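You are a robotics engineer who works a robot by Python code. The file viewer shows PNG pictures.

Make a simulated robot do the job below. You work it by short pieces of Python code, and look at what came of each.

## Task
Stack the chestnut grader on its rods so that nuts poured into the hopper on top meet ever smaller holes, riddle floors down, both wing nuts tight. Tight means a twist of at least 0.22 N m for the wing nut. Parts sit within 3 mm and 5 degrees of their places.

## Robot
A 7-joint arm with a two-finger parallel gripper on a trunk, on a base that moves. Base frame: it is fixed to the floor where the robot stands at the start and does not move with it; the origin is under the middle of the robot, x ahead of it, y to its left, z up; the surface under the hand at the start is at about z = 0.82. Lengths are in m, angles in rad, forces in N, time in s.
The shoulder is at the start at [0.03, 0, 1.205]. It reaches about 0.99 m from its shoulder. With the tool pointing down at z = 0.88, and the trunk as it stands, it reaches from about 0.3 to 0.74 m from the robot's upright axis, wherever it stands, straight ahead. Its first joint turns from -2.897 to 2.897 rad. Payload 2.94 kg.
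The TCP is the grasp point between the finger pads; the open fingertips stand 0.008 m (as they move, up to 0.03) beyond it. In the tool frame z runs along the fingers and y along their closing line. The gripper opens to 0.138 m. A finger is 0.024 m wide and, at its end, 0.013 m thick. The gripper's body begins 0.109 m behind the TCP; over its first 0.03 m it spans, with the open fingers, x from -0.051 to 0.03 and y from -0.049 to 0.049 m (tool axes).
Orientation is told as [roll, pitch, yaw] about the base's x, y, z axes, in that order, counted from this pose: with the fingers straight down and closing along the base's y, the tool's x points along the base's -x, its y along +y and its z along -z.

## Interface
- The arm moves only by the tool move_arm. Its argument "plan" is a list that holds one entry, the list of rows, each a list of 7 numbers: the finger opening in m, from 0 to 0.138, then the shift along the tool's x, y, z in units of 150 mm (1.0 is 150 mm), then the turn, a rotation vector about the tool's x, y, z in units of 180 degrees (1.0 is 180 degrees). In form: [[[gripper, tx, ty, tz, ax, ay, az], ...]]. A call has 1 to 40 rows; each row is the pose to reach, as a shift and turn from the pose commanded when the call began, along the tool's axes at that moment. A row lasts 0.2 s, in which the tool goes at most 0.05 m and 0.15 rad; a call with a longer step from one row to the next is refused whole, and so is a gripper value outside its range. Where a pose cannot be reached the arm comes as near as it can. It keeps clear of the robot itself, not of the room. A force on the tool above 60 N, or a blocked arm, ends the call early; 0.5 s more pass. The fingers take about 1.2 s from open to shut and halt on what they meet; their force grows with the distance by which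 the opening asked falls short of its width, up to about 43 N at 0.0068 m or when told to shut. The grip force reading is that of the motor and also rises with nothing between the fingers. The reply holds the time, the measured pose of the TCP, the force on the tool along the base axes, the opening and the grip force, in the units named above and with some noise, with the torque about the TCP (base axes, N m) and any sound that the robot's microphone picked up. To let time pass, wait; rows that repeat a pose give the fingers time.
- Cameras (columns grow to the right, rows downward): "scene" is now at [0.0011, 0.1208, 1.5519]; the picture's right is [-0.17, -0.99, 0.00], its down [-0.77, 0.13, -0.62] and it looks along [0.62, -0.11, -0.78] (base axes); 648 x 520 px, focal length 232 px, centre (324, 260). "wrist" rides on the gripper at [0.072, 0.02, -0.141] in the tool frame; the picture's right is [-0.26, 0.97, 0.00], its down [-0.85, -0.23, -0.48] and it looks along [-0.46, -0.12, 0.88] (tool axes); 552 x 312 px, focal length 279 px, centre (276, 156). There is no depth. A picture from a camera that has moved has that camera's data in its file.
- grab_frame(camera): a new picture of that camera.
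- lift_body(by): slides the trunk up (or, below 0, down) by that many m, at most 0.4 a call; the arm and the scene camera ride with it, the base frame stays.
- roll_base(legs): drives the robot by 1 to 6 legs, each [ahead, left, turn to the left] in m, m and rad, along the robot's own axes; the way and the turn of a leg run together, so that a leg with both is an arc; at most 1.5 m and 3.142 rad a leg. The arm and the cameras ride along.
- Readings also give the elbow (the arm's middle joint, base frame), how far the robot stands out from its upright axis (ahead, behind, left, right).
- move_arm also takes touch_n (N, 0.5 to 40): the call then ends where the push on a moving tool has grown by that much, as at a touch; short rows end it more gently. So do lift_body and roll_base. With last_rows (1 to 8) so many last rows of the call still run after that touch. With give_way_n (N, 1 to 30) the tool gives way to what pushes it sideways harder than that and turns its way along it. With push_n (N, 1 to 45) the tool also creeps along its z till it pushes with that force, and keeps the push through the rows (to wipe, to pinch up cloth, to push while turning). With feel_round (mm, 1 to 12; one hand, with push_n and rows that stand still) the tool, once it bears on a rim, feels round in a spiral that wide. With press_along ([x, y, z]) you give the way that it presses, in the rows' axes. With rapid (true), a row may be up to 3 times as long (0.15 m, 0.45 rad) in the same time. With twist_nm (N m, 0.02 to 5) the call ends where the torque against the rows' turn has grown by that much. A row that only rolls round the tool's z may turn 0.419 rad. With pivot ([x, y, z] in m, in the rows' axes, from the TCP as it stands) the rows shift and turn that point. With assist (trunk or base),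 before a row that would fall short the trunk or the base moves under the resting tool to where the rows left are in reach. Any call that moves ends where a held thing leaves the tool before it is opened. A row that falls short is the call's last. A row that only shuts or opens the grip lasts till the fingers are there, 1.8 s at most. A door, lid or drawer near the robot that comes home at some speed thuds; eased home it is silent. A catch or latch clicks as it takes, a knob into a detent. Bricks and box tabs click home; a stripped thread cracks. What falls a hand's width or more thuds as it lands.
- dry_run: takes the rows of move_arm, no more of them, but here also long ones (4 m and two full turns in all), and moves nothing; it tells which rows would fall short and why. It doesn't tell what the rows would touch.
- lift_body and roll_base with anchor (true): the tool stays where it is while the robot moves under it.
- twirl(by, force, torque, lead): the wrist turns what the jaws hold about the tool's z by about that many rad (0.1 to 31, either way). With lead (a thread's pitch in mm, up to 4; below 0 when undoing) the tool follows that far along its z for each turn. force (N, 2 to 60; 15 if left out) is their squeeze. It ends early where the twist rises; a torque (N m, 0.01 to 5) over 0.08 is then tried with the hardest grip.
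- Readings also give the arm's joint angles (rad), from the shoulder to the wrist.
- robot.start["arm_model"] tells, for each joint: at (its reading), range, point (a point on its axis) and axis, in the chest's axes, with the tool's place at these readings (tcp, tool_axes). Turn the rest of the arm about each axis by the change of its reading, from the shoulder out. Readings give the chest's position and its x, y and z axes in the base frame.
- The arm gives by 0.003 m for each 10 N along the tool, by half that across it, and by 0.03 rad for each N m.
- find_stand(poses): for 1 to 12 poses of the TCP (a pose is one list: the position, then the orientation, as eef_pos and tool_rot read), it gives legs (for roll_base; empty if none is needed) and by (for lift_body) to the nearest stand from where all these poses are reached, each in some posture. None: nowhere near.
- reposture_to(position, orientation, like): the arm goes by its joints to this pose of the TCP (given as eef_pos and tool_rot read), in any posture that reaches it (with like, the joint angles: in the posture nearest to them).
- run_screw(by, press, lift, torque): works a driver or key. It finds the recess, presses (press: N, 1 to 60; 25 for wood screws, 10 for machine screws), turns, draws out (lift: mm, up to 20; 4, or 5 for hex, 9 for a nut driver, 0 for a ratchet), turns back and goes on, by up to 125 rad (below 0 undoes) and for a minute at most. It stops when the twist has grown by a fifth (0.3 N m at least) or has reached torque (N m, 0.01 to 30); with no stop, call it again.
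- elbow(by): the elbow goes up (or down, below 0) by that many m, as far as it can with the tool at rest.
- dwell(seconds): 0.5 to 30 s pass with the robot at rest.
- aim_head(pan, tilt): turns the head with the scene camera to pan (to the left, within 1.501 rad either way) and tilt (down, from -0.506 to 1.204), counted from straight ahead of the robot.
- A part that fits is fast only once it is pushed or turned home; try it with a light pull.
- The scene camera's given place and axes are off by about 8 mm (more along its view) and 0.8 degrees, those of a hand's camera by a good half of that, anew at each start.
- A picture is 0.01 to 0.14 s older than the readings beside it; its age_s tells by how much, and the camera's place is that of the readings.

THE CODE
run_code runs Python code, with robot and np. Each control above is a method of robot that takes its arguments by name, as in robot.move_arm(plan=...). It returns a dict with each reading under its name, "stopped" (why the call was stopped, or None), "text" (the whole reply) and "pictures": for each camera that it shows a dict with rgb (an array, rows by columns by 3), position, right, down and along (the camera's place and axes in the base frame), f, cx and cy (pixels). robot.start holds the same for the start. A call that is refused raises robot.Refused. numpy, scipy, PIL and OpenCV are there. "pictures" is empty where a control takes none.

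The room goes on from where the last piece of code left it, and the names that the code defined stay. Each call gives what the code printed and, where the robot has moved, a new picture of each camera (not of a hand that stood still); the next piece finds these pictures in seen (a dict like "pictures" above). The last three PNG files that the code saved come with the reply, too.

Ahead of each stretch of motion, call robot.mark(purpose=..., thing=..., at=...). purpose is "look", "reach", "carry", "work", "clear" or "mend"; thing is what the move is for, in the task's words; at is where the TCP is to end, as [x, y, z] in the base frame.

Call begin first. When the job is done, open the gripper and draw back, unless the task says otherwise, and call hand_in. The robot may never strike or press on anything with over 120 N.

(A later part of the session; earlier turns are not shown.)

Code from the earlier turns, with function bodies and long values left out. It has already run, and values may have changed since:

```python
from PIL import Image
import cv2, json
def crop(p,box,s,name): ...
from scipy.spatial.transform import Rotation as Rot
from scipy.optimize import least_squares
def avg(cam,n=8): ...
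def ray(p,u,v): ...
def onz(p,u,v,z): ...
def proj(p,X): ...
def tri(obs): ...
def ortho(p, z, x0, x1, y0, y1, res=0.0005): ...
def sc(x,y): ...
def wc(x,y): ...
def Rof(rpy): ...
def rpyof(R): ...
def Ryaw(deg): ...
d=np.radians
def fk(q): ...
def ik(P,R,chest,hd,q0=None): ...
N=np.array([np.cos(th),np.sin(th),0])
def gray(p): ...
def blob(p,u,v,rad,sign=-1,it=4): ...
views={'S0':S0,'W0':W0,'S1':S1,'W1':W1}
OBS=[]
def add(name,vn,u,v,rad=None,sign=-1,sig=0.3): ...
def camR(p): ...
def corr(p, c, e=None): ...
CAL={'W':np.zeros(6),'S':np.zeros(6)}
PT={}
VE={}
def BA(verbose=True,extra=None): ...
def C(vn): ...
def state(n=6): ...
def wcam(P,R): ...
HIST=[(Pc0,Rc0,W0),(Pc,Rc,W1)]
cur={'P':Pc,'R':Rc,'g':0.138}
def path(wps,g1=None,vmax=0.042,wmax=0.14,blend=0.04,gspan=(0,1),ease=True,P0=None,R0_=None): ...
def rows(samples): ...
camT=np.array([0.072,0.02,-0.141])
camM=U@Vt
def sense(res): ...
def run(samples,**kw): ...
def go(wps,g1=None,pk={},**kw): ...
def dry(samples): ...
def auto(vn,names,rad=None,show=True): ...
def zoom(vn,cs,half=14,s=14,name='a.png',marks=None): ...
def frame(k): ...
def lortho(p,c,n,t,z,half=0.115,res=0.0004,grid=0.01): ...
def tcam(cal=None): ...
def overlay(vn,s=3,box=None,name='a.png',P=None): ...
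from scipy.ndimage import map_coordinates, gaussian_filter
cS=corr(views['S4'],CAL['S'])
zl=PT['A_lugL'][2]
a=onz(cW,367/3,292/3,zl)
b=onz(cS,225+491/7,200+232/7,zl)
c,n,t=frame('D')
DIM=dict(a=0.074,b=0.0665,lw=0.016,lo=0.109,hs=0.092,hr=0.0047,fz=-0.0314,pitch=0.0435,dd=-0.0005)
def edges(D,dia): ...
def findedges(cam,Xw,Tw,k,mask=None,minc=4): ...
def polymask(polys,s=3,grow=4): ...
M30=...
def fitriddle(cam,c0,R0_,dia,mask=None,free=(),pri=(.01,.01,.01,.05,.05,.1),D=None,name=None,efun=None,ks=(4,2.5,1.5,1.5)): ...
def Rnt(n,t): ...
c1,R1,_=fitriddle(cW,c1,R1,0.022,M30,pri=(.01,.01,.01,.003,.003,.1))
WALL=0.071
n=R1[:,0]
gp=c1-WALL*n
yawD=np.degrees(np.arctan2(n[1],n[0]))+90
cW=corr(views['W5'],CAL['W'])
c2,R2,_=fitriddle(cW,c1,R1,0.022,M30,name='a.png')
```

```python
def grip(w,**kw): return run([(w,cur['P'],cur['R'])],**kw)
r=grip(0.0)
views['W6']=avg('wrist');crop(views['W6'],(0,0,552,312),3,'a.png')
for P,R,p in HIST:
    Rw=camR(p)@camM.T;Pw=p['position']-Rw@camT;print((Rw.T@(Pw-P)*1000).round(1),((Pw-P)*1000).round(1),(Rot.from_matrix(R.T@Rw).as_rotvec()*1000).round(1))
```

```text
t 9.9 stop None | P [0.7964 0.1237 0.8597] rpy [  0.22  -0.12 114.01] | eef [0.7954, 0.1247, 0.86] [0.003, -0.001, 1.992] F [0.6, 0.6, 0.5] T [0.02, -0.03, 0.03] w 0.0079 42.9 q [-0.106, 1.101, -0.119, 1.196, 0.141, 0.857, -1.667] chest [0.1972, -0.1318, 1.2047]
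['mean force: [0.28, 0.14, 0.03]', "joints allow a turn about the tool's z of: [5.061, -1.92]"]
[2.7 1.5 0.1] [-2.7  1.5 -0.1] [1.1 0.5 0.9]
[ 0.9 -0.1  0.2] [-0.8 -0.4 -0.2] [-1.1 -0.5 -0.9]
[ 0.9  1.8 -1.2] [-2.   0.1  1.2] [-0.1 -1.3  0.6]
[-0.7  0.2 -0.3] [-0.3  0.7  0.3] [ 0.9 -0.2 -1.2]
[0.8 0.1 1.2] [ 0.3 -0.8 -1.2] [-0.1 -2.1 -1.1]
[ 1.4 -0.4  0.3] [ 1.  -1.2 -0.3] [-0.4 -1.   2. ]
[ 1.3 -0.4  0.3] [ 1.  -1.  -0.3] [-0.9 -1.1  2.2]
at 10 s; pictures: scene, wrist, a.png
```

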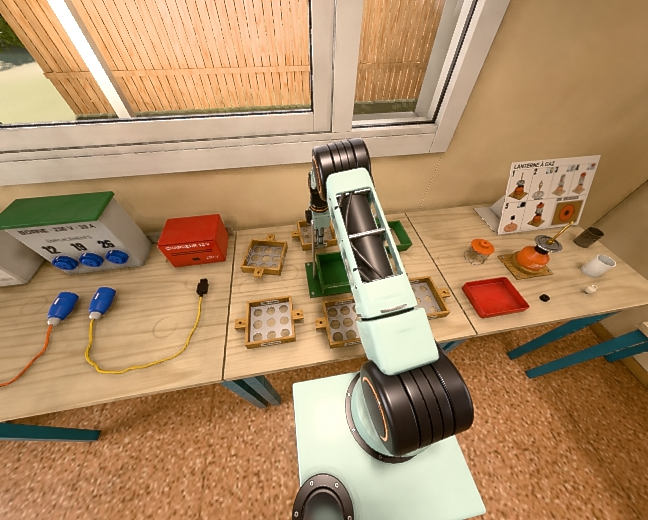

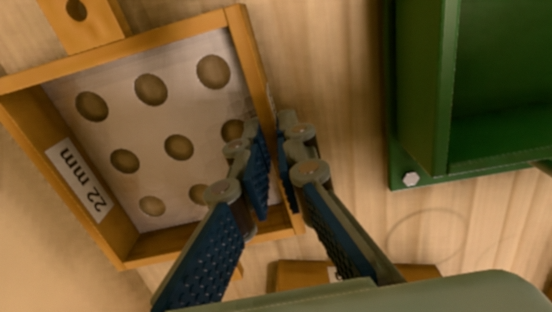

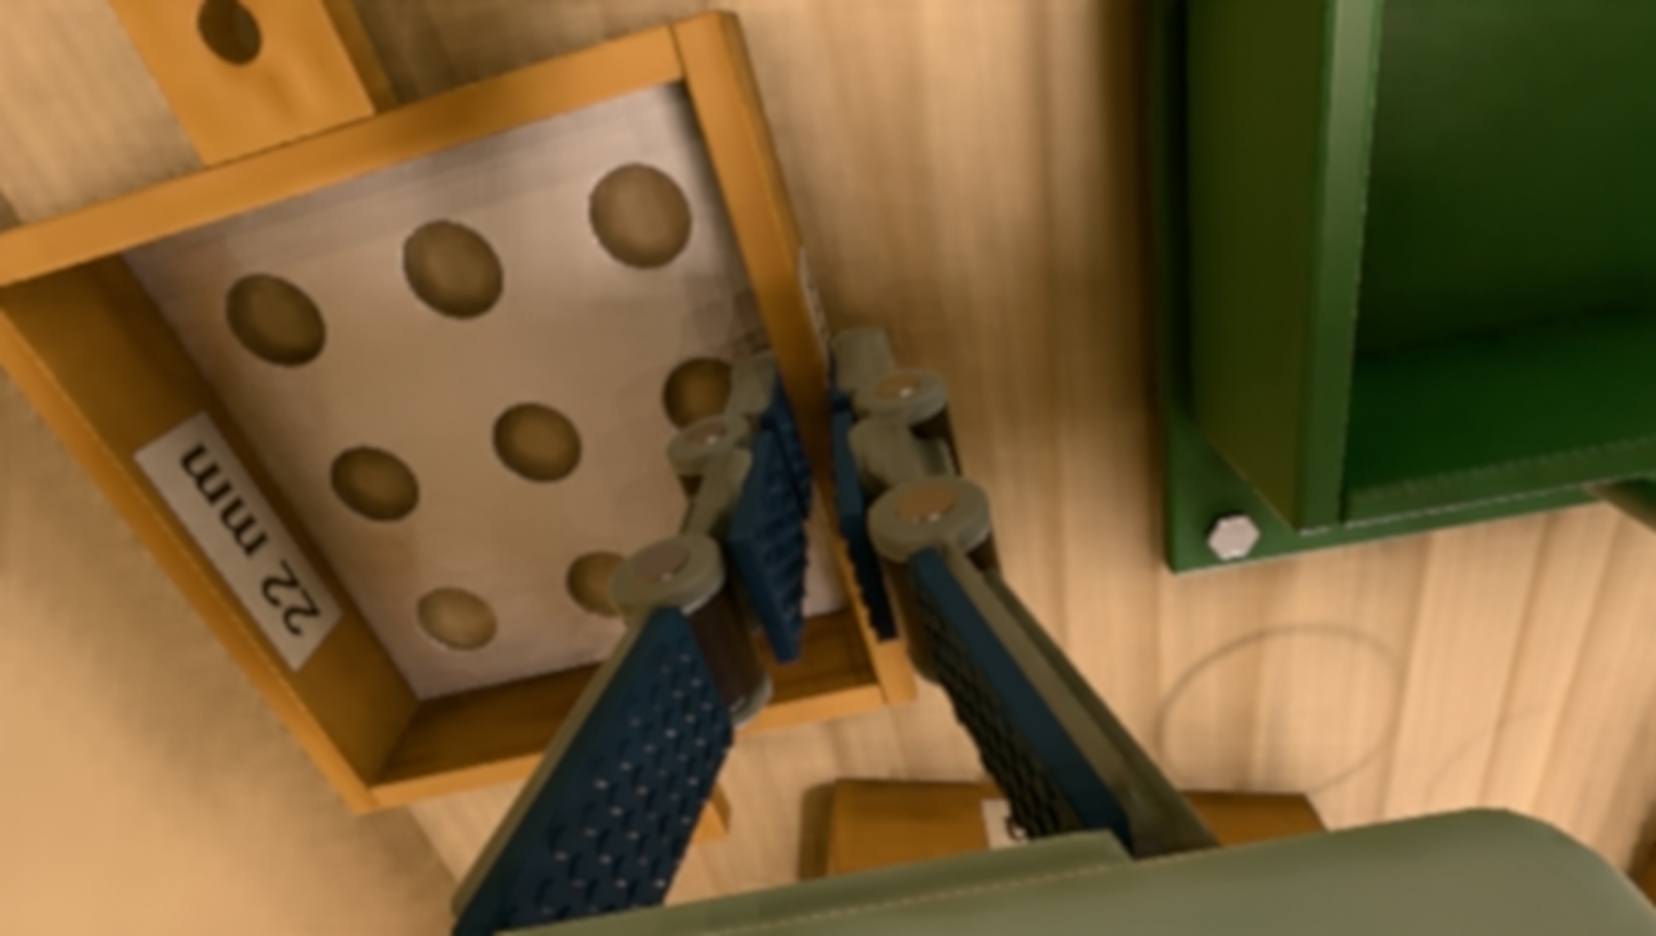

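```python
BODY=[(0,936),(500,936),(1100,828),(1140,855),(1490,805),(1656,900),(1656,936)]
M138=polymask([[(370,545),(440,465),(480,460),(528,555),(460,660),(450,690),(345,850),(345,936),(160,936),(75,810),(120,745),(220,720),(290,620),(275,590)],
 [(1168,285),(1230,272),(1300,320),(1410,310),(1425,380),(1500,425),(1656,420),(1656,860),(1305,830),(1340,720),(1400,625),(1275,480),(1178,405)],BODY])
M90=polymask([[(330,936),(385,705),(320,665),(365,615),(430,600),(465,545),(445,500),(520,470),(555,415),(608,400),(647,490),(600,600),(540,728),(505,760),(500,936)],
 [(1020,295),(1085,280),(1115,320),(1195,315),(1225,412),(1340,430),(1360,830),(1200,850),(1200,600),(1160,590),(1035,400)],BODY])
M35=polymask([[(410,936),(420,895),(535,635),(517,595),(545,560),(605,545),(615,500),(595,455),(660,428),(675,378),(722,362),(760,440),(740,530),(712,668),(683,700),(655,740),(600,915)],
 [(890,320),(945,305),(958,345),(1020,355),(1040,445),(1095,475),(1105,555),(1262,840),(1090,840),(1000,640),(965,615)],BODY])
M08=polymask([[(450,936),(455,895),(628,620),(608,580),(635,548),(685,530),(690,485),(665,445),(725,415),(735,360),(778,348),(815,470),(800,660),(775,695),(735,740),(660,890)],
 [(828,338),(885,325),(895,368),(945,380),(962,478),(992,505),(1005,580),(1225,850),(1040,840),(915,675),(875,640),(835,500)],BODY])
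MASK={'W0':M138,'W1':M138,'W2':M90,'W3':M35,'W4':M30,'W5':M30,'W6':M08}
DIM.update(lz=-0.001,pz=0.054,pa=0.075,pb=0.067,px=0.078,py=0.12,bz=0.006,rr=0.004,rtL=0.291,rtR=0.289)
def edges(D,dia):
    X=[];Tn=[];K=[]
    def line(p,q,n,k):
        p=np.array(p,float);q=np.array(q,float);X.append(p+np.linspace(0,1,n)[:,None]*(q-p));Tn.append(np.tile((q-p)/np.linalg.norm(q-p),(n,1)));K.extend([k]*n)
    def circ(c,r,n,k):
        a=np.arange(n)*2*np.pi/n;X.append(np.array(c)+r*np.c_[np.cos(a),np.sin(a),0*a]);Tn.append(np.c_[-np.sin(a),np.cos(a),0*a]);K.extend([k]*n)
    if dia=='pan':
        for s in(1,-1):
            z=D['pz']
            line([s*D['pa'],-.066,z],[s*D['pa'],.066,z],16,'rim');line([s*D['pb'],-.06,z],[s*D['pb'],.06,z],16,'rim')
            line([-.066,s*D['pa'],z],[.066,s*D['pa'],z],16,'rim');line([-.06,s*D['pb'],z],[.06,s*D['pb'],z],16,'rim')
        return np.vstack(X),np.vstack(Tn),np.array(K)
    lz=D['lz']
    for s in(1,-1):
        line([s*D['a'],-.066,0],[s*D['a'],.066,0],16,'rim');line([s*D['b'],-.06,0],[s*D['b'],.06,0],16,'rim')
        line([-.06,s*D['b'],0],[.06,s*D['b'],0],16,'rim')
        line([-.066,s*D['a'],0],[-.024,s*D['a'],0],6,'rim');line([.066,s*D['a'],0],[.024,s*D['a'],0],6,'rim')
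        line([-.012,s*D['lo'],lz],[.012,s*D['lo'],lz],6,'lug')
        for q in(1,-1): line([q*D['lw'],s*.083,lz],[q*D['lw'],s*.105,lz],6,'lug')
        circ([0,s*D['hs'],lz],D['hr'],16,'hole')
    if dia:
        for i in(-1,0,1):
            for j in(-1,0,1): circ([i*D['pitch'],j*D['pitch'],D['fz']],dia/2+D['dd'],16,'floor')
    return np.vstack(X),np.vstack(Tn),np.array(K)
def Rz(a): return Rot.from_euler('z',a).as_matrix()
OBJ={}
for k,dia,vs in(('A',.030,'W0 W2 W3'),('B',.034,'W0 W1 W3'),('C',.026,'W0 W1'),('D0',.022,'W0 W1 W2 W3'),('E',.038,'W1 W3')):
    c,n,t=frame(k);OBJ[k]=dict(p=np.array([c[0],c[1],np.arctan2(n[1],n[0])]),dia=dia,vs=vs.split())
OBJ['D']=dict(p=np.array([c2[0],c2[1],d(24.1)]),dia=.022,vs=['W4','W5'])
OBJ['G']=dict(p=np.array([.6657,.0254,d(21.1)]),dia='pan',vs='W0 W1 W2 W3 W4 W5'.split())
ZR=0.851 # rim height of a riddle on the table
G=dict(ZR=0.851,ZT=0.818,sx=0.0658,sy=0.1075,sz=0.8283)
def gpts(p,D,Gx):
    R=Rz(p[2]);c=np.array([p[0],p[1],0]);o={}
    for k,(i,j) in dict(scr_FL=(1,1),scr_FR=(1,-1),scr_NL=(-1,1),scr_NR=(-1,-1)).items(): o[k]=c+R@[i*Gx['sx'],j*Gx['sy'],Gx['sz']]
    o['rodL']=c+R@[0,D['hs'],Gx['ZT']+D['rtL']];o['rodR']=c+R@[0,-D['hs'],Gx['ZT']+D['rtR']];return o
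auto('W5',['scr_FL'],rad=12)
im=[]
for v in('W0','W1','W2','W3'):
    cc=C(v);im.append(lortho(cc,np.array([.6657,.0254,0]),Rz(d(21.1))[:,0],Rz(d(21.1))[:,1],0.875,half=.13,res=.0004))
Image.fromarray(np.vstack([np.hstack(im[:2]),np.hstack(im[2:])])).save('a.png')
```

```text
scr_FL [410.5 182.8] (411.15, 183.42)
at 10 s; pictures: a.png
```

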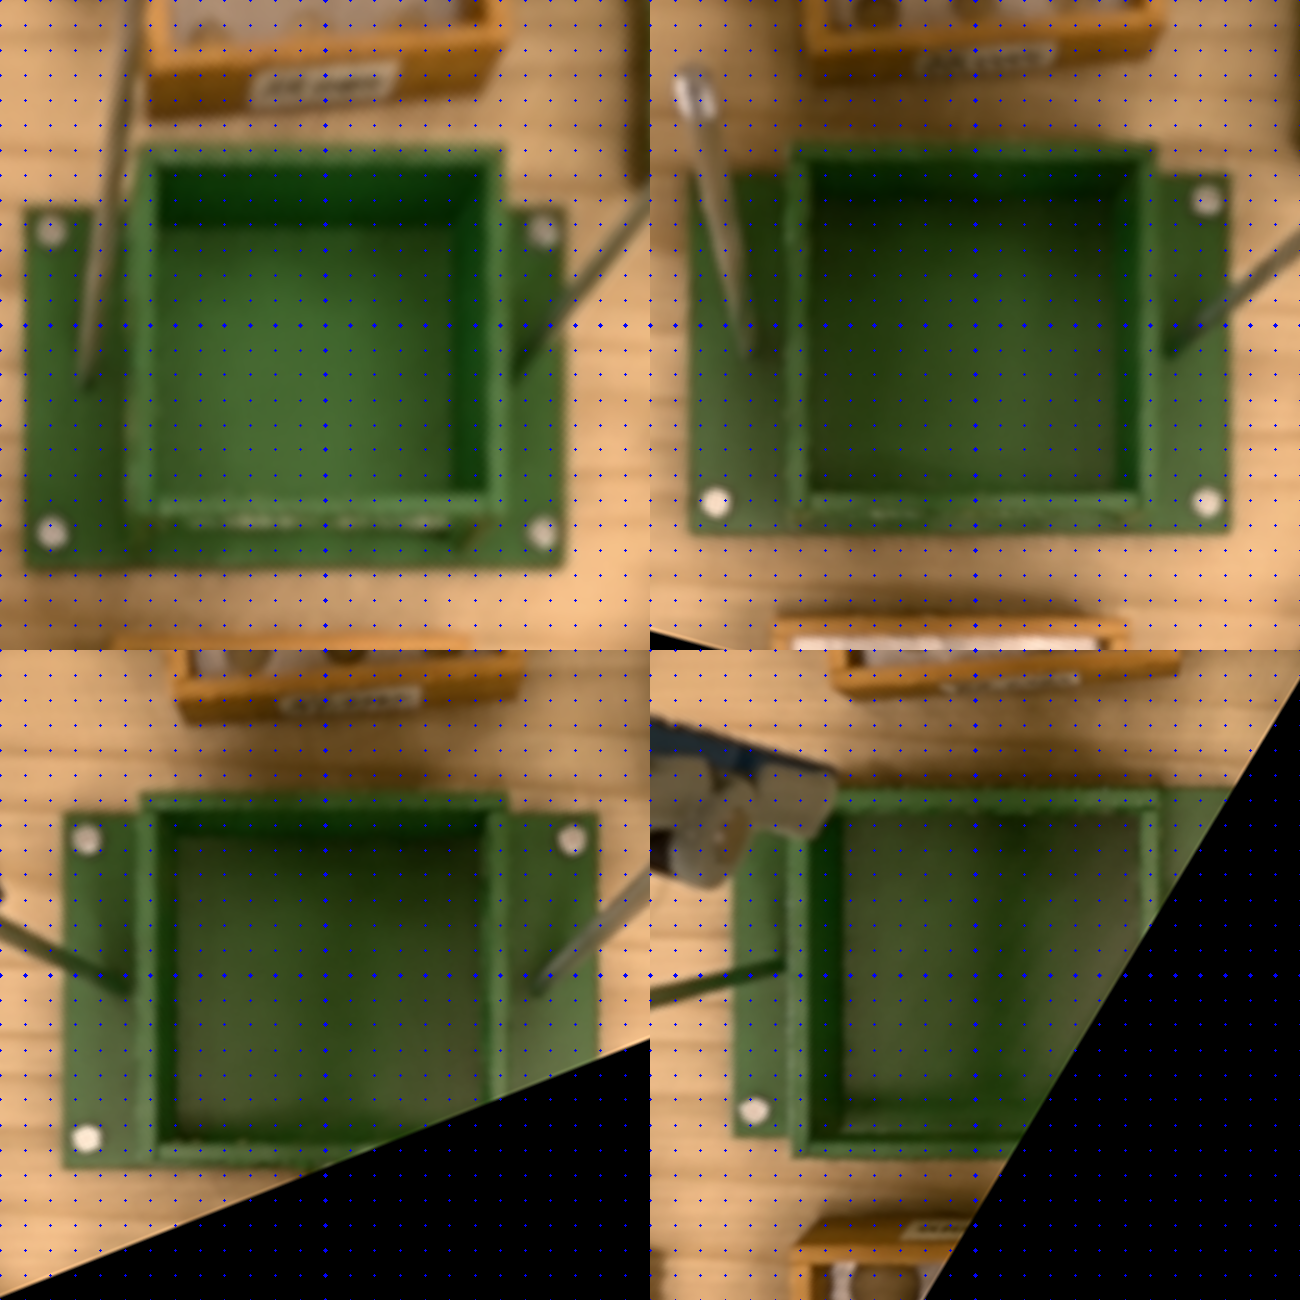

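```python
def whiteblob(p,u,v,rad):
    a=p['rgb'].astype(float);g=a[...,2]-0.35*a[...,0];H,W=g.shape;yy,xx=np.mgrid[0:H,0:W];xx=xx+.5;yy=yy+.5
    for i in range(5):
        m=np.hypot(xx-u,yy-v)<rad;lo_=np.percentile(g[m],15);hi_=g[m].max();w=np.clip((g-lo_)/(hi_-lo_)-.35,0,.35)*m;u,v=(w*xx).sum()/w.sum(),(w*yy).sum()/w.sum()
    return float(u),float(v)
add('scr_FL','W5',411,179)
for o in list(OBS):
    if o[0].startswith('scr') and o[1][0]=='W':
        cc=corr(views[o[1]],CAL['W']);s=279/((PT[o[0]]-cc['position'])@cc['along'])
        uv=whiteblob(views[o[1]],o[2],o[3],max(4,.008*s));add(o[0],o[1],*uv,sig=.25);print(o[:2],np.round(o[2:4],2),np.round(uv,2))
DIM.update(pa=0.0735,pb=0.067,pz=0.054)
def joint(ks=(2.5,1.5),fd=('a','b','lw','lo','hs','hr','fz','pitch','dd','lz','pz','pa','pb','rtL','rtR'),fg=('ZR','sx','sy','sz'),vsig=(.0004,.0008),extra=None):
    on=list(OBJ);vs=sorted({v for o in OBJ.values() for v in o['vs']}|{o[1] for o in OBS if o[1][0]=='W' and o[0][:3] in('scr','rod')})
    x=np.r_[CAL['W'],[DIM[k] for k in fd],[G[k] for k in fg],np.ravel([OBJ[k]['p'] for k in on]),np.ravel([VE.get(v,np.zeros(6)) for v in vs])]
    def un(x):
        i=6;D=dict(DIM,**dict(zip(fd,x[i:])));i+=len(fd);Gx=dict(G,**dict(zip(fg,x[i:])));i+=len(fg)
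        P=dict(zip(on,x[i:i+3*len(on)].reshape(-1,3)));i+=3*len(on);ve=dict(zip(vs,x[i:].reshape(-1,6)))
        return D,Gx,P,ve,{v:corr(views[v],x[:6],ve[v]) for v in vs}
    def world(k,D,Gx,P):
        X,Tn,K=edges(D,OBJ[k]['dia']);R=Rz(P[k][2]);c=np.r_[P[k][:2],Gx['ZT'] if k=='G' else Gx['ZR']];return X,X@R.T+c,Tn@R.T,K,R,c
    for kk in ks:
        D,Gx,P,ve,cams=un(x);M={}
        for k in on:
            X,Xw,Tw,K,R,c=world(k,D,Gx,P)
            for v in OBJ[k]['vs']:
                m,nn,ok=findedges(cams[v],Xw,Tw,kk,MASK[v])
                cl=R.T@(cams[v]['position']-c);hit=X+(cl-X)*((0-X[:,2])/(cl[2]-X[:,2]))[:,None]
                ok&=(K!='floor')|(np.abs(hit[:,:2]).max(1)<D['b']-.004)
                dist=np.linalg.norm(c-cams[v]['position'])
                M[k,v]=(m,nn,ok,np.where(K=='floor',.45,np.where(K=='hole',.6 if dist<.35 else 1.5,.6 if dist<.35 else 1.2)))
        po=[o for o in OBS if o[1][0]=='W' and o[0][:3] in('scr','rod')]
        def f(x):
            D,Gx,P,ve,cams=un(x);r=[]
            gp=gpts(P['G'],D,Gx);r.append(np.ravel([(proj(cams[o[1]],gp[o[0]])-o[2:4])/o[4] for o in po]))
            for k in on:
                X,Xw,Tw,K,R,c=world(k,D,Gx,P)
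                for v in OBJ[k]['vs']:
                    m,nn,ok,sg=M[k,v];e=((proj(cams[v],Xw)-m)*nn).sum(1)[ok];r.append(np.sign(e)*np.sqrt(np.log1p((e/.4)**2))*.4/sg[ok])
            r.append(x[:6]/np.r_[.003,.003,.005,[.006]*3])
            for v in vs: r.append(ve[v]/np.r_[[vsig[0]]*3,[vsig[1]]*3])
            if extra: r.append(extra(x[:6],D,Gx,P))
            return np.concatenate(r)
        s=least_squares(f,x,x_scale=.001,max_nfev=12);x=s.x
    D,Gx,P,ve,cams=un(x);DIM.update(D);G.update(Gx);VE.update(ve);CAL['W']=x[:6]
    for k in on: OBJ[k]['p']=P[k]
    sd=np.sqrt(np.diag(np.linalg.inv(s.jac.T@s.jac)))
    print('cost',s.cost,len(s.fun),'cal',(x[:6]*1e3).round(2),(sd[:6]*1e3).round(2))
    print({k:round(float(D[k]),4) for k in fd},{k:round(float(Gx[k]),4) for k in fg})
    i=6+len(fd)+len(fg)
    for j,k in enumerate(on): print(k,P[k][:2].round(4),np.degrees(P[k][2]).round(2),(sd[i+3*j:i+3*j+3]*1e3).round(2))
    for v in vs: print(v,(ve[v]*1e3).round(1))
    for o,e in zip(po,s.fun[:2*len(po)].reshape(-1,2)):
        if o[0][:3]=='rod' or np.abs(e).max()>2: print('  ',o[:2],(e*o[4]).round(2))
    PT.update(gpts(P['G'],D,Gx));print(PT['rodL'].round(4),PT['rodR'].round(4))
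joint()
```

```text
('scr_NL', 'W0') [326.58 101.1 ] [326.56 101.15]
('scr_FL', 'W0') [357.17 146.46] [355.88 144.84]
('scr_NR', 'W0') [247.91 153.91] [249.85 152.51]
('scr_FR', 'W0') [280.51 190.42] [281.71 189.18]
('scr_NL', 'W1') [306.45  35.94] [306.46  35.98]
('scr_NR', 'W1') [204.19  65.79] [204.3   65.74]
('scr_FR', 'W1') [226.39 123.7 ] [226.48 123.7 ]
('scr_NL', 'W2') [351.32  34.04] [351.28  34.05]
('scr_FL', 'W2') [317.76 103.34] [317.72 103.33]
('scr_FR', 'W2') [209.26  60.22] [209.26  60.16]
('scr_NL', 'W3') [391.37  77.9 ] [391.33  77.92]
('scr_FL', 'W5') [411 179] [411.03 179.88]
cost 235.89070213684153 4028 cal [ 3.42  1.08  2.23  2.66 -3.97  1.4 ] [0.73 2.04 3.77 0.61 1.81 3.26]
{'a': 0.075, 'b': 0.067, 'lw': 0.016, 'lo': 0.1091, 'hs': 0.0919, 'hr': 0.0046, 'fz': -0.0315, 'pitch': 0.0436, 'dd': -0.0004, 'lz': 0.0003, 'pz': 0.0535, 'pa': 0.0737, 'pb': 0.0671, 'rtL': 0.2915, 'rtR': 0.29} {'ZR': 0.85, 'sx': 0.0659, 'sy': 0.1074, 'sz': 0.826}
A [0.4313 0.2136] 20.89 [0.45 0.8  3.91]
B [ 0.483 -0.037] 20.84 [0.85 0.67 4.01]
C [ 0.6142 -0.2688] 20.98 [1.66 0.64 4.18]
D0 [0.8525 0.0928] 25.4 [0.54 0.92 3.91]
E [0.6884 0.3254] -84.09 [0.71 0.51 4.56]
D [0.8605 0.1521] 23.84 [0.48 0.94 3.77]
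G [0.6648 0.0247] 20.86 [0.63 0.41 3.84]
W0 [ 0.   0.1  0.2  0.1  0.6 -0.1]
W1 [ 0.2  0.2 -0.3  0.3  0.4 -0.3]
W2 [-0.2 -0.4  0.4 -0.2 -1.5 -0.4]
W3 [ 0.4 -0.2 -0.5  0.4  0.6  0.9]
W4 [-0.2 -0.2 -0.1 -0.2 -0.5  0.5]
W5 [-0.2  0.5  0.3 -0.3  0.4 -0.5]
   ('rodR', 'W2') [ 0.22 -0.18]
   ('rodL', 'W3') [ 0.19 -0.16]
   ('rodL', 'W1') [0.29 0.42]
   ('rodR', 'W1') [-0.27  0.17]
   ('rodL', 'W0') [-0.31 -0.25]
   ('rodR', 'W0') [-0.2   0.36]
[0.6321 0.1105 1.1095] [ 0.6975 -0.0612  1.108 ]
at 10 s; pictures: none, as the robot has not moved
```

```python
def inhand(vn,dia,mask=None,name=None,guess=None,**kw):
    tcm=tcam();tcm['rgb']=views[vn]['rgb']
    c0,Rg=guess if guess is not None else (np.array([0,-0.071,0.0095]),np.array([[0,-1,0],[-1,0,0],[0,0,-1.]]))
    c,R,_=fitriddle(tcm,c0,Rg,dia,M08 if mask is None else mask,name=name,**kw)
    print('in hand',(c*1e3).round(2),'rot deg',np.degrees(Rot.from_matrix(R@np.array([[0,-1,0],[-1,0,0],[0,0,-1.]])).as_rotvec()).round(2));return c,R
ih=inhand('W6',.022)
Gc=np.r_[OBJ['G']['p'][:2],0];Gy=np.degrees(OBJ['G']['p'][2]);Gn=Rz(d(Gy))[:,0];Gt=Rz(d(Gy))[:,1]
def gp_(n,t,z): return Gc+n*Gn+t*Gt+[0,0,z]
for uv in[(324,163),(324,143),(324,122)]:
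    cS=C('S1');dd=ray(cS,*uv)
    print(uv,[ (cS['position']+dd*((nn-cS['position']@N)/(dd@N)))[2].round(3) for nn in(0.90,0.95)])
print(onz(C('S1'),324,219,0.817)@N, cur['P']@N, Gc@N)
hov=gp_(-0.071,0,1.172)
robot.mark(purpose='carry',thing='22 mm riddle',at=gp_(-0.071,0,0.915).round(4).tolist())
s=path([(cur['P']+[0,0,0.05],cur['R']),(gp_(0.108,0.02,0.98),Ryaw(Gy+91)),(gp_(0.10,0.0,1.19),Ryaw(Gy+90)),(gp_(-0.02,0.0,1.185),Ryaw(Gy+90)),(hov,Ryaw(Gy+90))],0.0,blend=0.035);dry(s)
r=run(s)
views['W7']=avg('wrist');ih=inhand('W7',.022,name='a.png',guess=ih)
```

```text
fit n 214 med 0.15 {}
in hand [  0.64 -69.21   9.53] rot deg [0.26 0.23 0.22]
(324, 163) [np.float64(1.132), np.float64(1.104)]
(324, 143) [np.float64(1.201), np.float64(1.178)]
(324, 122) [np.float64(1.264), np.float64(1.245)]
0.9646359499697746 0.7892264215897707 0.631340568626365
every row is in reach
t 13.2 stop None | P [ 5.9590e-01 -7.0000e-04  1.1739e+00] rpy [  0.23  -0.   111.29] | eef [0.5967, -0.0007, 1.175] [0.003, -0.003, 1.942] F [0.0, -0.2, -1.1] T [-0.06, 0.14, -0.01] w 0.0079 42.3 q [-0.101, 0.066, -0.159, 1.937, 0.012, 1.141, -1.639] chest [0.1994, -0.1326, 1.2035]
["joints allow a turn about the tool's z of: [4.538, -1.396]"]
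fit n 189 med 0.32 {}
in hand [  0.67 -69.32  10.39] rot deg [-0.51  0.1   0.19]
at 13 s; pictures: scene, wrist, a.png
```

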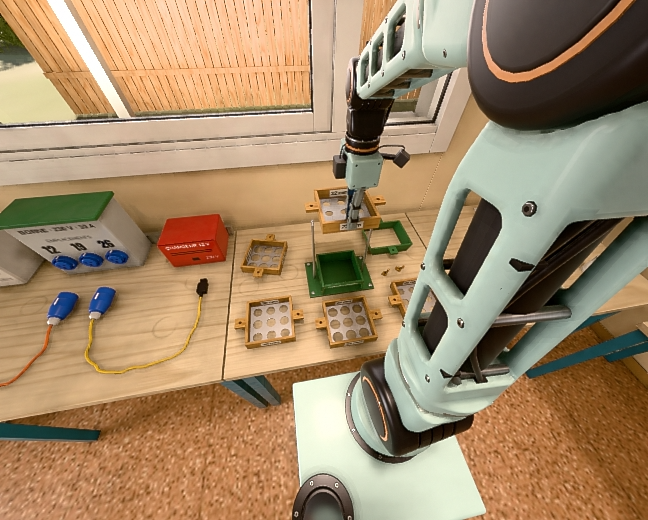

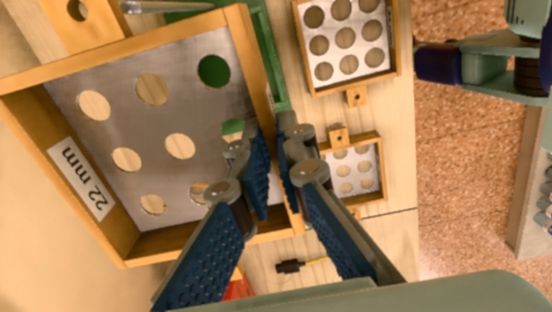

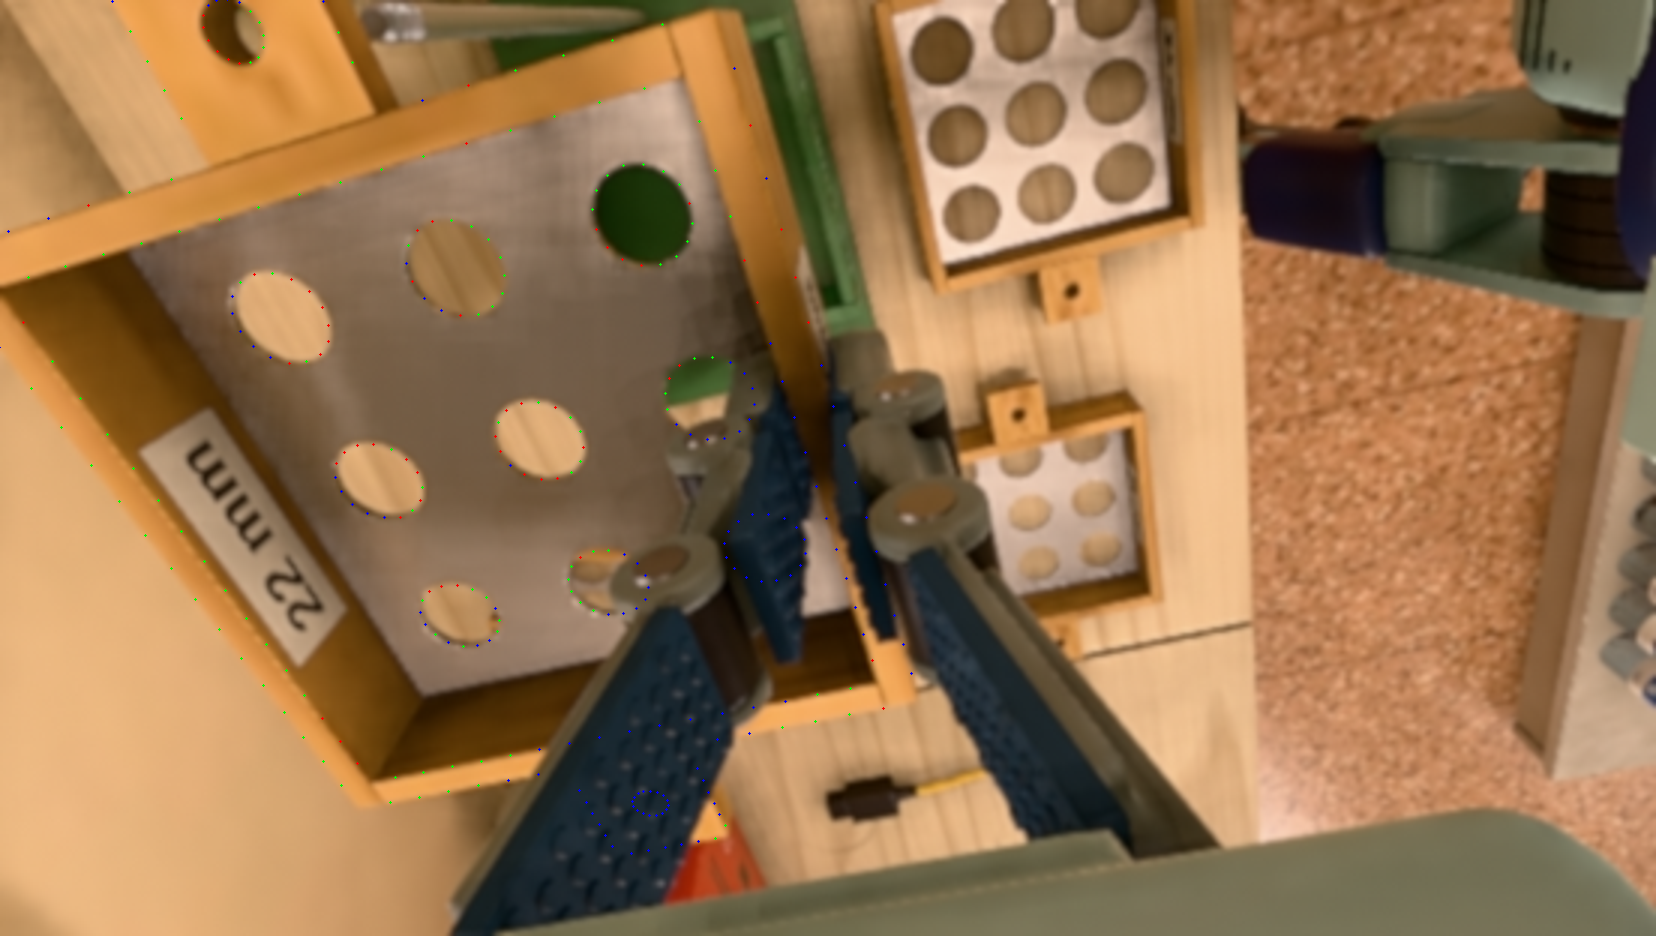

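```python
HELD=[(0,0),(352,0),(398,95),(700,5),(745,10),(830,330),(920,705),(735,745),(735,840),(365,812),(0,320)]
MH=M08|polymask([HELD],grow=2)
MASK['W7']=MH
OBJ['A']['vs'].append('W7');OBJ['B']['vs'].append('W7');OBJ['G']['vs'].append('W7')
cc=corr(views['W7'],CAL['W']);print(proj(cc,PT['rodR']),proj(cc,PT['rodR']-[0,0,.02]),proj(cc,PT['rodR']-[0,0,.2]))
p=views['W7'];im=np.array(Image.fromarray(p['rgb']).crop((105,0,225,30)).resize((120*13,30*13),Image.BICUBIC))
def ring(X,r,n=40): a=np.arange(n)*2*np.pi/n;return X+r*np.c_[np.cos(a),np.sin(a),0*a]
im2=im.copy()
for dz in(0,.02,.08,.16):
    for u,v in (proj(cc,ring(PT['rodR']-[0,0,dz],.004))-[105,0])*13: cv2.circle(im2,(int(u),int(v)),1,(255,0,255),-1)
Image.fromarray(np.vstack([im,im2])).save('a.png')
```

```text
[125.48560686  10.04823155] [138.74568167   9.73687299] [199.36934566   8.31337446]
at 13 s; pictures: a.png
```

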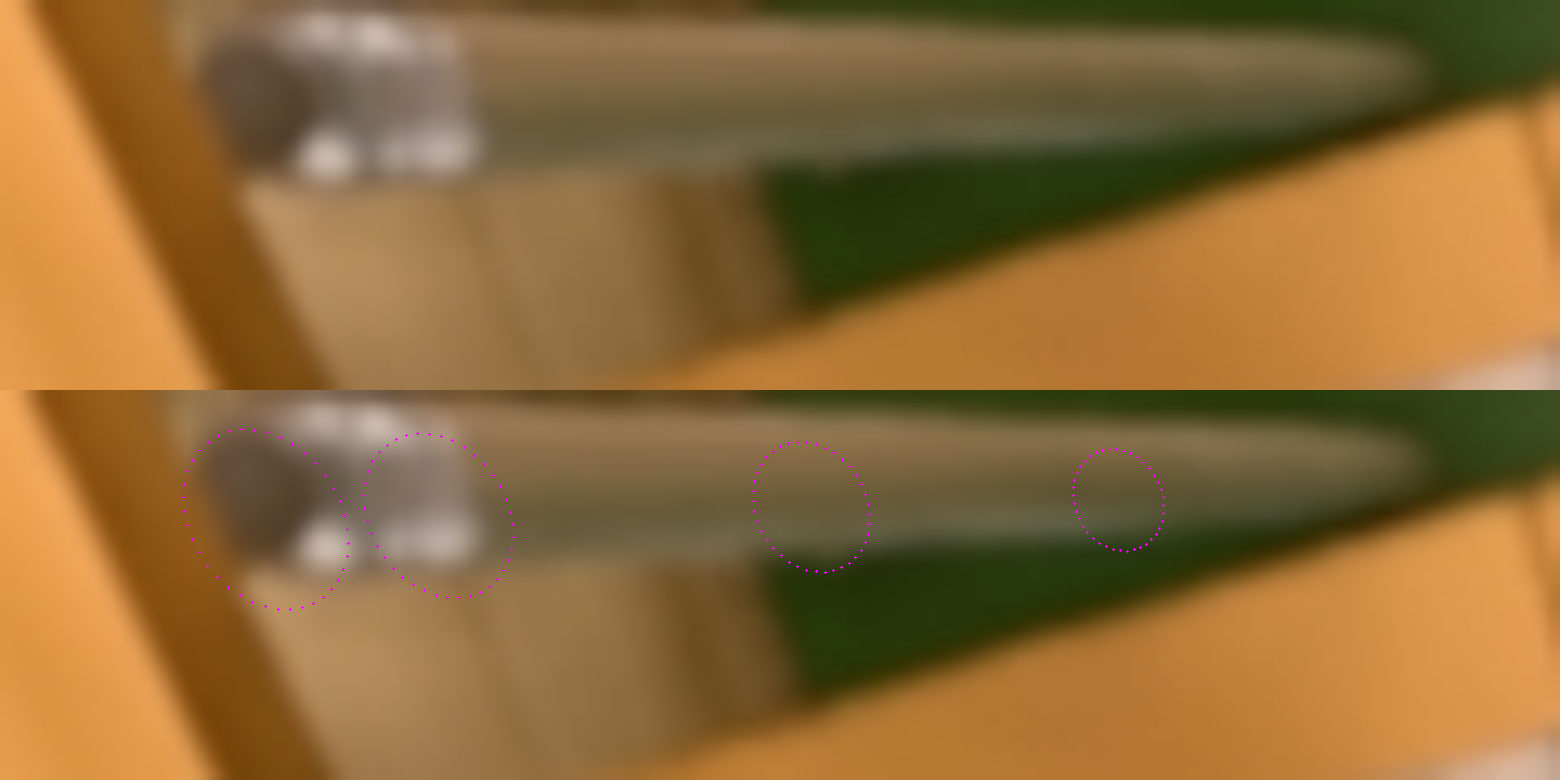

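```python
views['S7']=avg('scene')
for v in('S1','S4','S7'): print(views[v]['position'],views[v]['along'],views[v]['right'])
print([ (k,v) for k,v in seen['scene'].items() if k!='rgb'])
```

```text
[ 0.1559 -0.019   1.5519] [ 0.6126  0.1197 -0.7812] [ 1.916e-01 -9.815e-01 -1.000e-04]
[ 0.1559 -0.0192  1.5512] [ 0.6128  0.1198 -0.7811] [ 0.1919 -0.9814  0.    ]
[ 0.1563 -0.019   1.5514] [ 0.6126  0.1198 -0.7813] [ 0.1919 -0.9814  0.    ]
[('position', array([ 0.1563, -0.019 ,  1.5514])), ('right', array([ 0.1919, -0.9814,  0.    ])), ('down', array([-0.7667, -0.1499, -0.6242])), ('along', array([ 0.6126,  0.1198, -0.7813])), ('f', 231.5), ('cx', 324.0), ('cy', 260.0), ('age_s', 0.018)]
at 13 s; pictures: none, as the robot has not moved
```

```python
INT=np.zeros(4) # df/f, dcx, dcy, k1   (wrist only)
def proj(p,X):
    X=np.asarray(X,float)-p['position'];z=X@p['along'];x=(X@p['right'])/z;y=(X@p['down'])/z
    I=p.get('I',np.zeros(4));s=(1+I[0])*(1+I[3]*np.minimum(x*x+y*y,2.0))
    return np.stack([p['cx']+I[1]+p['f']*s*x,p['cy']+I[2]+p['f']*s*y],-1)
def ray(p,u,v):
    I=p.get('I',np.zeros(4));xd=(u-p['cx']-I[1])/p['f']/(1+I[0]);yd=(v-p['cy']-I[2])/p['f']/(1+I[0]);x,y=xd,yd
    for i in range(8): s=1+I[3]*(x*x+y*y);x,y=xd/s,yd/s
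    dd=p['along']+p['right']*x+p['down']*y;return dd/np.linalg.norm(dd)
def corr(p,c,e=None,I=None):
    M=camR(p);q=dict(p);c=np.array(c)+(0 if e is None else e)
    q['position']=p['position']+M@c[:3];M=M@Rot.from_rotvec(c[3:]).as_matrix()
    q['right'],q['down'],q['along']=M.T
    if p['cx']==276: q['I']=INT.copy() if I is None else I
    return q
def rodedges(cam,tip,D,z0=0.026,z1=0.27,n=24):
    v=tip-cam['position'];v[2]=0;L=np.linalg.norm(v);v/=L;w=np.array([-v[1],v[0],0]);r=D['rr'];sa=r/L;ca=np.sqrt(1-sa*sa)
    zs=np.linspace(z0,z1,n)[:,None]*[0,0,-1.]
    X=np.vstack([tip+zs+r*(s*ca*w-sa*v) for s in(1,-1)]);return X,np.tile([0,0,1.],(len(X),1))
RODV={'rodL':['W0','W1','W2','W3'],'rodR':['W0','W1','W2','W7']}
HAND={'W6':dict(dia=.022,p=np.zeros(6),c=np.array([0,-.071,.0095]),mask=M08)}
RH=np.array([[0,-1,0],[-1,0,0],[0,0,-1.]])
def joint(ks=(2.5,1.5),fd=('a','b','lw','lo','hs','hr','fz','pitch','dd','lz','pz','pa','pb','rtL','rtR','rr'),fg=('ZR','sx','sy','sz'),vsig=(.0002,.0004),isig=(.01,2,2,.03),wall=0.0004,extra=None):
    on=list(OBJ);hn=list(HAND);vs=sorted({v for o in OBJ.values() for v in o['vs']}|{o[1] for o in OBS if o[1][0]=='W' and o[0][:3] in('scr','rod')}|{v for l in RODV.values() for v in l})
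    x=np.r_[CAL['W'],INT,[DIM[k] for k in fd],[G[k] for k in fg],np.ravel([OBJ[k]['p'] for k in on]),np.ravel([HAND[k]['p'] for k in hn]),np.ravel([VE.get(v,np.zeros(6)) for v in vs])]
    xs=np.full(len(x),.001);xs[7:9]=.3
    t0=dict(position=camT,right=camM[:,0],down=camM[:,1],along=camM[:,2],f=279.,cx=276.,cy=156.)
    def un(x):
        i=10;D=dict(DIM,**dict(zip(fd,x[i:])));i+=len(fd);Gx=dict(G,**dict(zip(fg,x[i:])));i+=len(fg)
        P=dict(zip(on,x[i:i+3*len(on)].reshape(-1,3)));i+=3*len(on);P.update(zip(hn,x[i:i+6*len(hn)].reshape(-1,6)));i+=6*len(hn);ve=dict(zip(vs,x[i:].reshape(-1,6)))
        cams={v:corr(views[v],x[:6],ve[v],x[6:10]) for v in vs};tc=corr(t0,x[:6],None,x[6:10])
        for h in hn: cams['h'+h]=dict(tc,rgb=views[h]['rgb'])
        return D,Gx,P,ve,cams
    def items(D,Gx,P,cams):
        ec={}
        def E(dia):
            if dia not in ec: ec[dia]=edges(D,dia)
            return ec[dia]
        for k in on:
            X,Tn,K=E(OBJ[k]['dia']);R=Rz(P[k][2]);c=np.r_[P[k][:2],Gx['ZT'] if k=='G' else Gx['ZR']];Xw=X@R.T+c;Tw=Tn@R.T
            for v in OBJ[k]['vs']: yield (k,v),v,X,Xw,Tw,K,R,c,MASK[v]
        for h in hn:
            X,Tn,K=E(HAND[h]['dia']);R=RH@Rot.from_rotvec(P[h][3:]).as_matrix();c=HAND[h]['c']+P[h][:3];yield (h,'h'),'h'+h,X,X@R.T+c,Tn@R.T,K,R,c,HAND[h]['mask']
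        gp=gpts(P['G'],D,Gx)
        for k,l in RODV.items():
            for v in l:
                Xw,Tw=rodedges(cams[v],gp[k],D);yield (k,v),v,None,Xw,Tw,np.array(['rod']*len(Xw)),None,gp[k],MASK[v]
    for kk in ks:
        D,Gx,P,ve,cams=un(x);M={}
        for key,v,X,Xw,Tw,K,R,c,mask in items(D,Gx,P,cams):
            m,nn,ok=findedges(cams[v],Xw,Tw,kk,mask)
            if X is not None:
                cl=R.T@(cams[v]['position']-c);hit=X+(cl-X)*((0-X[:,2])/(cl[2]-X[:,2]))[:,None];ok&=(K!='floor')|(np.abs(hit[:,:2]).max(1)<D['b']-.004)
            dist=np.linalg.norm(c-cams[v]['position'])
            M[key]=(m,nn,ok,np.where((K=='floor')|(K=='rod'),.5,np.where(K=='hole',.6 if dist<.35 else 1.5,.6 if dist<.35 else 1.2)))
        po=[o for o in OBS if o[1][0]=='W' and o[0][:3] in('scr','rod')]
        def f(x):
            D,Gx,P,ve,cams=un(x);r=[]
            gp=gpts(P['G'],D,Gx);r.append(np.ravel([(proj(cams[o[1]],gp[o[0]])-o[2:4])/o[4] for o in po]))
            for key,v,X,Xw,Tw,K,R,c,mask in items(D,Gx,P,cams):
                m,nn,ok,sg=M[key];e=((proj(cams[v],Xw)-m)*nn).sum(1)[ok];r.append(np.sign(e)*np.sqrt(np.log1p((e/.5)**2))*.5/sg[ok])
            r.append(x[:6]/np.r_[.003,.003,.005,[.006]*3]);r.append(x[6:10]/np.array(isig))
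            for v in vs: r.append(ve[v]/np.r_[[vsig[0]]*3,[vsig[1]]*3])
            for h in hn:
                R=RH@Rot.from_rotvec(P[h][3:]).as_matrix();w=HAND[h]['c']+P[h][:3]+R@[-(D['a']+D['b'])/2,0,-.01];r.append([w[1]/wall,P[h][5]/.003])
            if extra: r.append(extra(x[:6],D,Gx,P))
            return np.concatenate(r)
        s=least_squares(f,x,x_scale=xs,max_nfev=12);x=s.x
    D,Gx,P,ve,cams=un(x);DIM.update(D);G.update(Gx);VE.update(ve);CAL['W']=x[:6];INT[:]=x[6:10]
    for k in on: OBJ[k]['p']=P[k]
    for h in hn: HAND[h]['p']=P[h];print('hand',h,(P[h]*1e3).round(2))
    sd=np.sqrt(np.diag(np.linalg.inv(s.jac.T@s.jac)))
    print('cost',s.cost,len(s.fun),'cal',(x[:6]*1e3).round(2),(sd[:6]*1e3).round(2),'INT',INT.round(4),sd[6:10].round(4))
    print({k:round(float(D[k]),4) for k in fd},{k:round(float(Gx[k]),4) for k in fg})
    i=10+len(fd)+len(fg)
    for j,k in enumerate(on): print(k,P[k][:2].round(4),np.degrees(P[k][2]).round(2),(sd[i+3*j:i+3*j+3]*1e3).round(2))
    for v in vs: print(v,(ve[v]*1e3).round(1))
    for o,e in zip(po,s.fun[:2*len(po)].reshape(-1,2)):
        if o[0][:3]=='rod' or np.abs(e).max()>2: print('  ',o[:2],(e*o[4]).round(2))
    PT.update(gpts(P['G'],D,Gx));print(PT['rodL'].round(4),PT['rodR'].round(4))
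add('rodR','W7',123.5,7.7,sig=.7)
HAND['W6']['p']=np.r_[.0006,.0018,0,0,0,0]
joint(ks=(3.5,2.5,1.5),wall=0.003)
```

```text
hand W6 [ 0.06  0.42  2.32 -4.21 -4.98  0.12]
cost 387.25083589074393 4987 cal [ 2.15  0.29  4.78  3.54 -2.29 -2.6 ] [0.33 1.99 3.66 1.05 0.82 1.08] INT [-0.0039 -0.008  -0.5175 -0.0012] [0.0012 0.2008 0.3515 0.001 ]
{'a': 0.0752, 'b': 0.0673, 'lw': 0.0161, 'lo': 0.1095, 'hs': 0.0922, 'hr': 0.0046, 'fz': -0.0315, 'pitch': 0.0437, 'dd': -0.0004, 'lz': 0.0002, 'pz': 0.0513, 'pa': 0.0737, 'pb': 0.0674, 'rtL': 0.2892, 'rtR': 0.2887, 'rr': 0.0037} {'ZR': 0.8477, 'sx': 0.0662, 'sy': 0.1079, 'sz': 0.8233}
A [0.43   0.2127] 21.18 [0.34 0.33 1.81]
B [ 0.4832 -0.0388] 21.1 [0.31 0.3  1.75]
C [ 0.6158 -0.2709] 21.2 [0.52 0.5  2.31]
D0 [0.8536 0.0934] 25.65 [0.36 0.35 1.84]
E [0.6878 0.3261] -83.79 [0.38 0.41 3.01]
D [0.8614 0.1531] 24.06 [0.32 0.35 1.4 ]
G [0.6656 0.0244] 21.15 [0.22 0.21 1.39]
W0 [-0.1  0.1  0.1 -0.   0.  -0.2]
W1 [ 0.3  0.1 -0.2  0.   0.6 -0.2]
W2 [-0.2 -0.1  0.2  0.1 -0.8 -0.4]
W3 [ 0.5 -0.3 -0.5  0.5  1.   0.5]
W4 [-0.2 -0.3 -0.2  0.2 -0.4  0.4]
W5 [-0.   0.4  0.3 -0.3  0.2 -0.3]
W7 [-0.2  0.1  0.2 -0.5 -0.6  0.1]
   ('rodR', 'W2') [ 0.16 -0.04]
   ('rodL', 'W3') [ 0.22 -0.19]
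   ('rodL', 'W1') [0.51 0.4 ]
   ('rodR', 'W1') [-0.16  0.55]
   ('rodL', 'W0') [-0.27 -0.31]
   ('rodR', 'W0') [0.01 0.64]
   ('rodR', 'W7') [ 1.58 -0.11]
[0.6324 0.1103 1.1072] [ 0.6989 -0.0615  1.1067]
at 13 s; pictures: none, as the robot has not moved
```

```python
ih=inhand('W7',.022,guess=ih)
def holes(cam,ih):
    # world pose of the held part as seen by this (corrected) camera
    tcm=tcam();Rw=camR(cam)@camR(tcm).T;Pw=cam['position']-Rw@tcm['position']
    return Pw+Rw@ih[0],Rw@ih[1]
Gc=np.r_[OBJ['G']['p'][:2],0];Gy=np.degrees(OBJ['G']['p'][2]);Gn=Rz(d(Gy))[:,0];Gt=Rz(d(Gy))[:,1]
def report(cam,ih,dz=-0.008):
    c,R=holes(cam,ih)
    for s in(1,-1):
        h=c+R@[0,s*DIM['hs'],dz];k='rodL' if (h-Gc)@Gt>0 else 'rodR';e=h-PT[k];print(k,'hole-rod n,t,z mm',np.round([e@Gn*1e3,e@Gt*1e3,e[2]*1e3],2))
    print('part rpy',Rot.from_matrix(R).as_euler('xyz',degrees=True).round(2),'G yaw',round(Gy,2));return c,R
cw,Rw=report(C('W7'),ih);report(corr(views['W7'],CAL['W']),ih)
tcm=tcam()
def topart(u,v,axis,val,ih=None):
    o=ih[1].T@(tcm['position']-ih[0]);dd=ih[1].T@ray(tcm,u,v);return o+dd*(val-o[axis])/dd[axis]
for uv in[(372,112),(398,98),(352,0),(322,0)]: print(topart(uv[0]/3,uv[1]/3,0,-0.0161,ih))
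im=np.array(Image.fromarray(views['W7']['rgb']).crop((55,0,145,45)).resize((90*16,45*16),Image.BICUBIC))
for dz,col in((0,(255,0,255)),(-.004,(0,0,255)),(-.008,(0,255,0)),(-.012,(255,255,255))):
    for u,v in (proj(tcm,ring(np.array([0,-.0922,dz]),.0046)@ih[1].T+ih[0])-[55,0])*16: cv2.circle(im,(int(u),int(v)),1,col,-1)
Image.fromarray(im).save('a.png')
crop(views['S7'],(295,175,395,260),12,'b.png')
```

```text
fit n 189 med 0.3 {}
in hand [  0.1  -70.71  12.66] rot deg [-0.5   0.11 -0.05]
rodL hole-rod n,t,z mm [-3.52  1.98 45.62]
rodR hole-rod n,t,z mm [-2.98  1.98 46.4 ]
part rpy [-0.08  0.7  21.32] G yaw 21.15
rodL hole-rod n,t,z mm [-3.9   1.78 45.62]
rodR hole-rod n,t,z mm [-3.29  1.78 46.48]
part rpy [-0.11  0.74 21.34] G yaw 21.15
[-0.0161     -0.07573367  0.00167188]
[-0.0161     -0.07703914 -0.00889895]
[-0.0161     -0.09251569 -0.00901746]
[-0.0161     -0.09238149  0.00026023]
at 13 s; pictures: a.png, b.png
```

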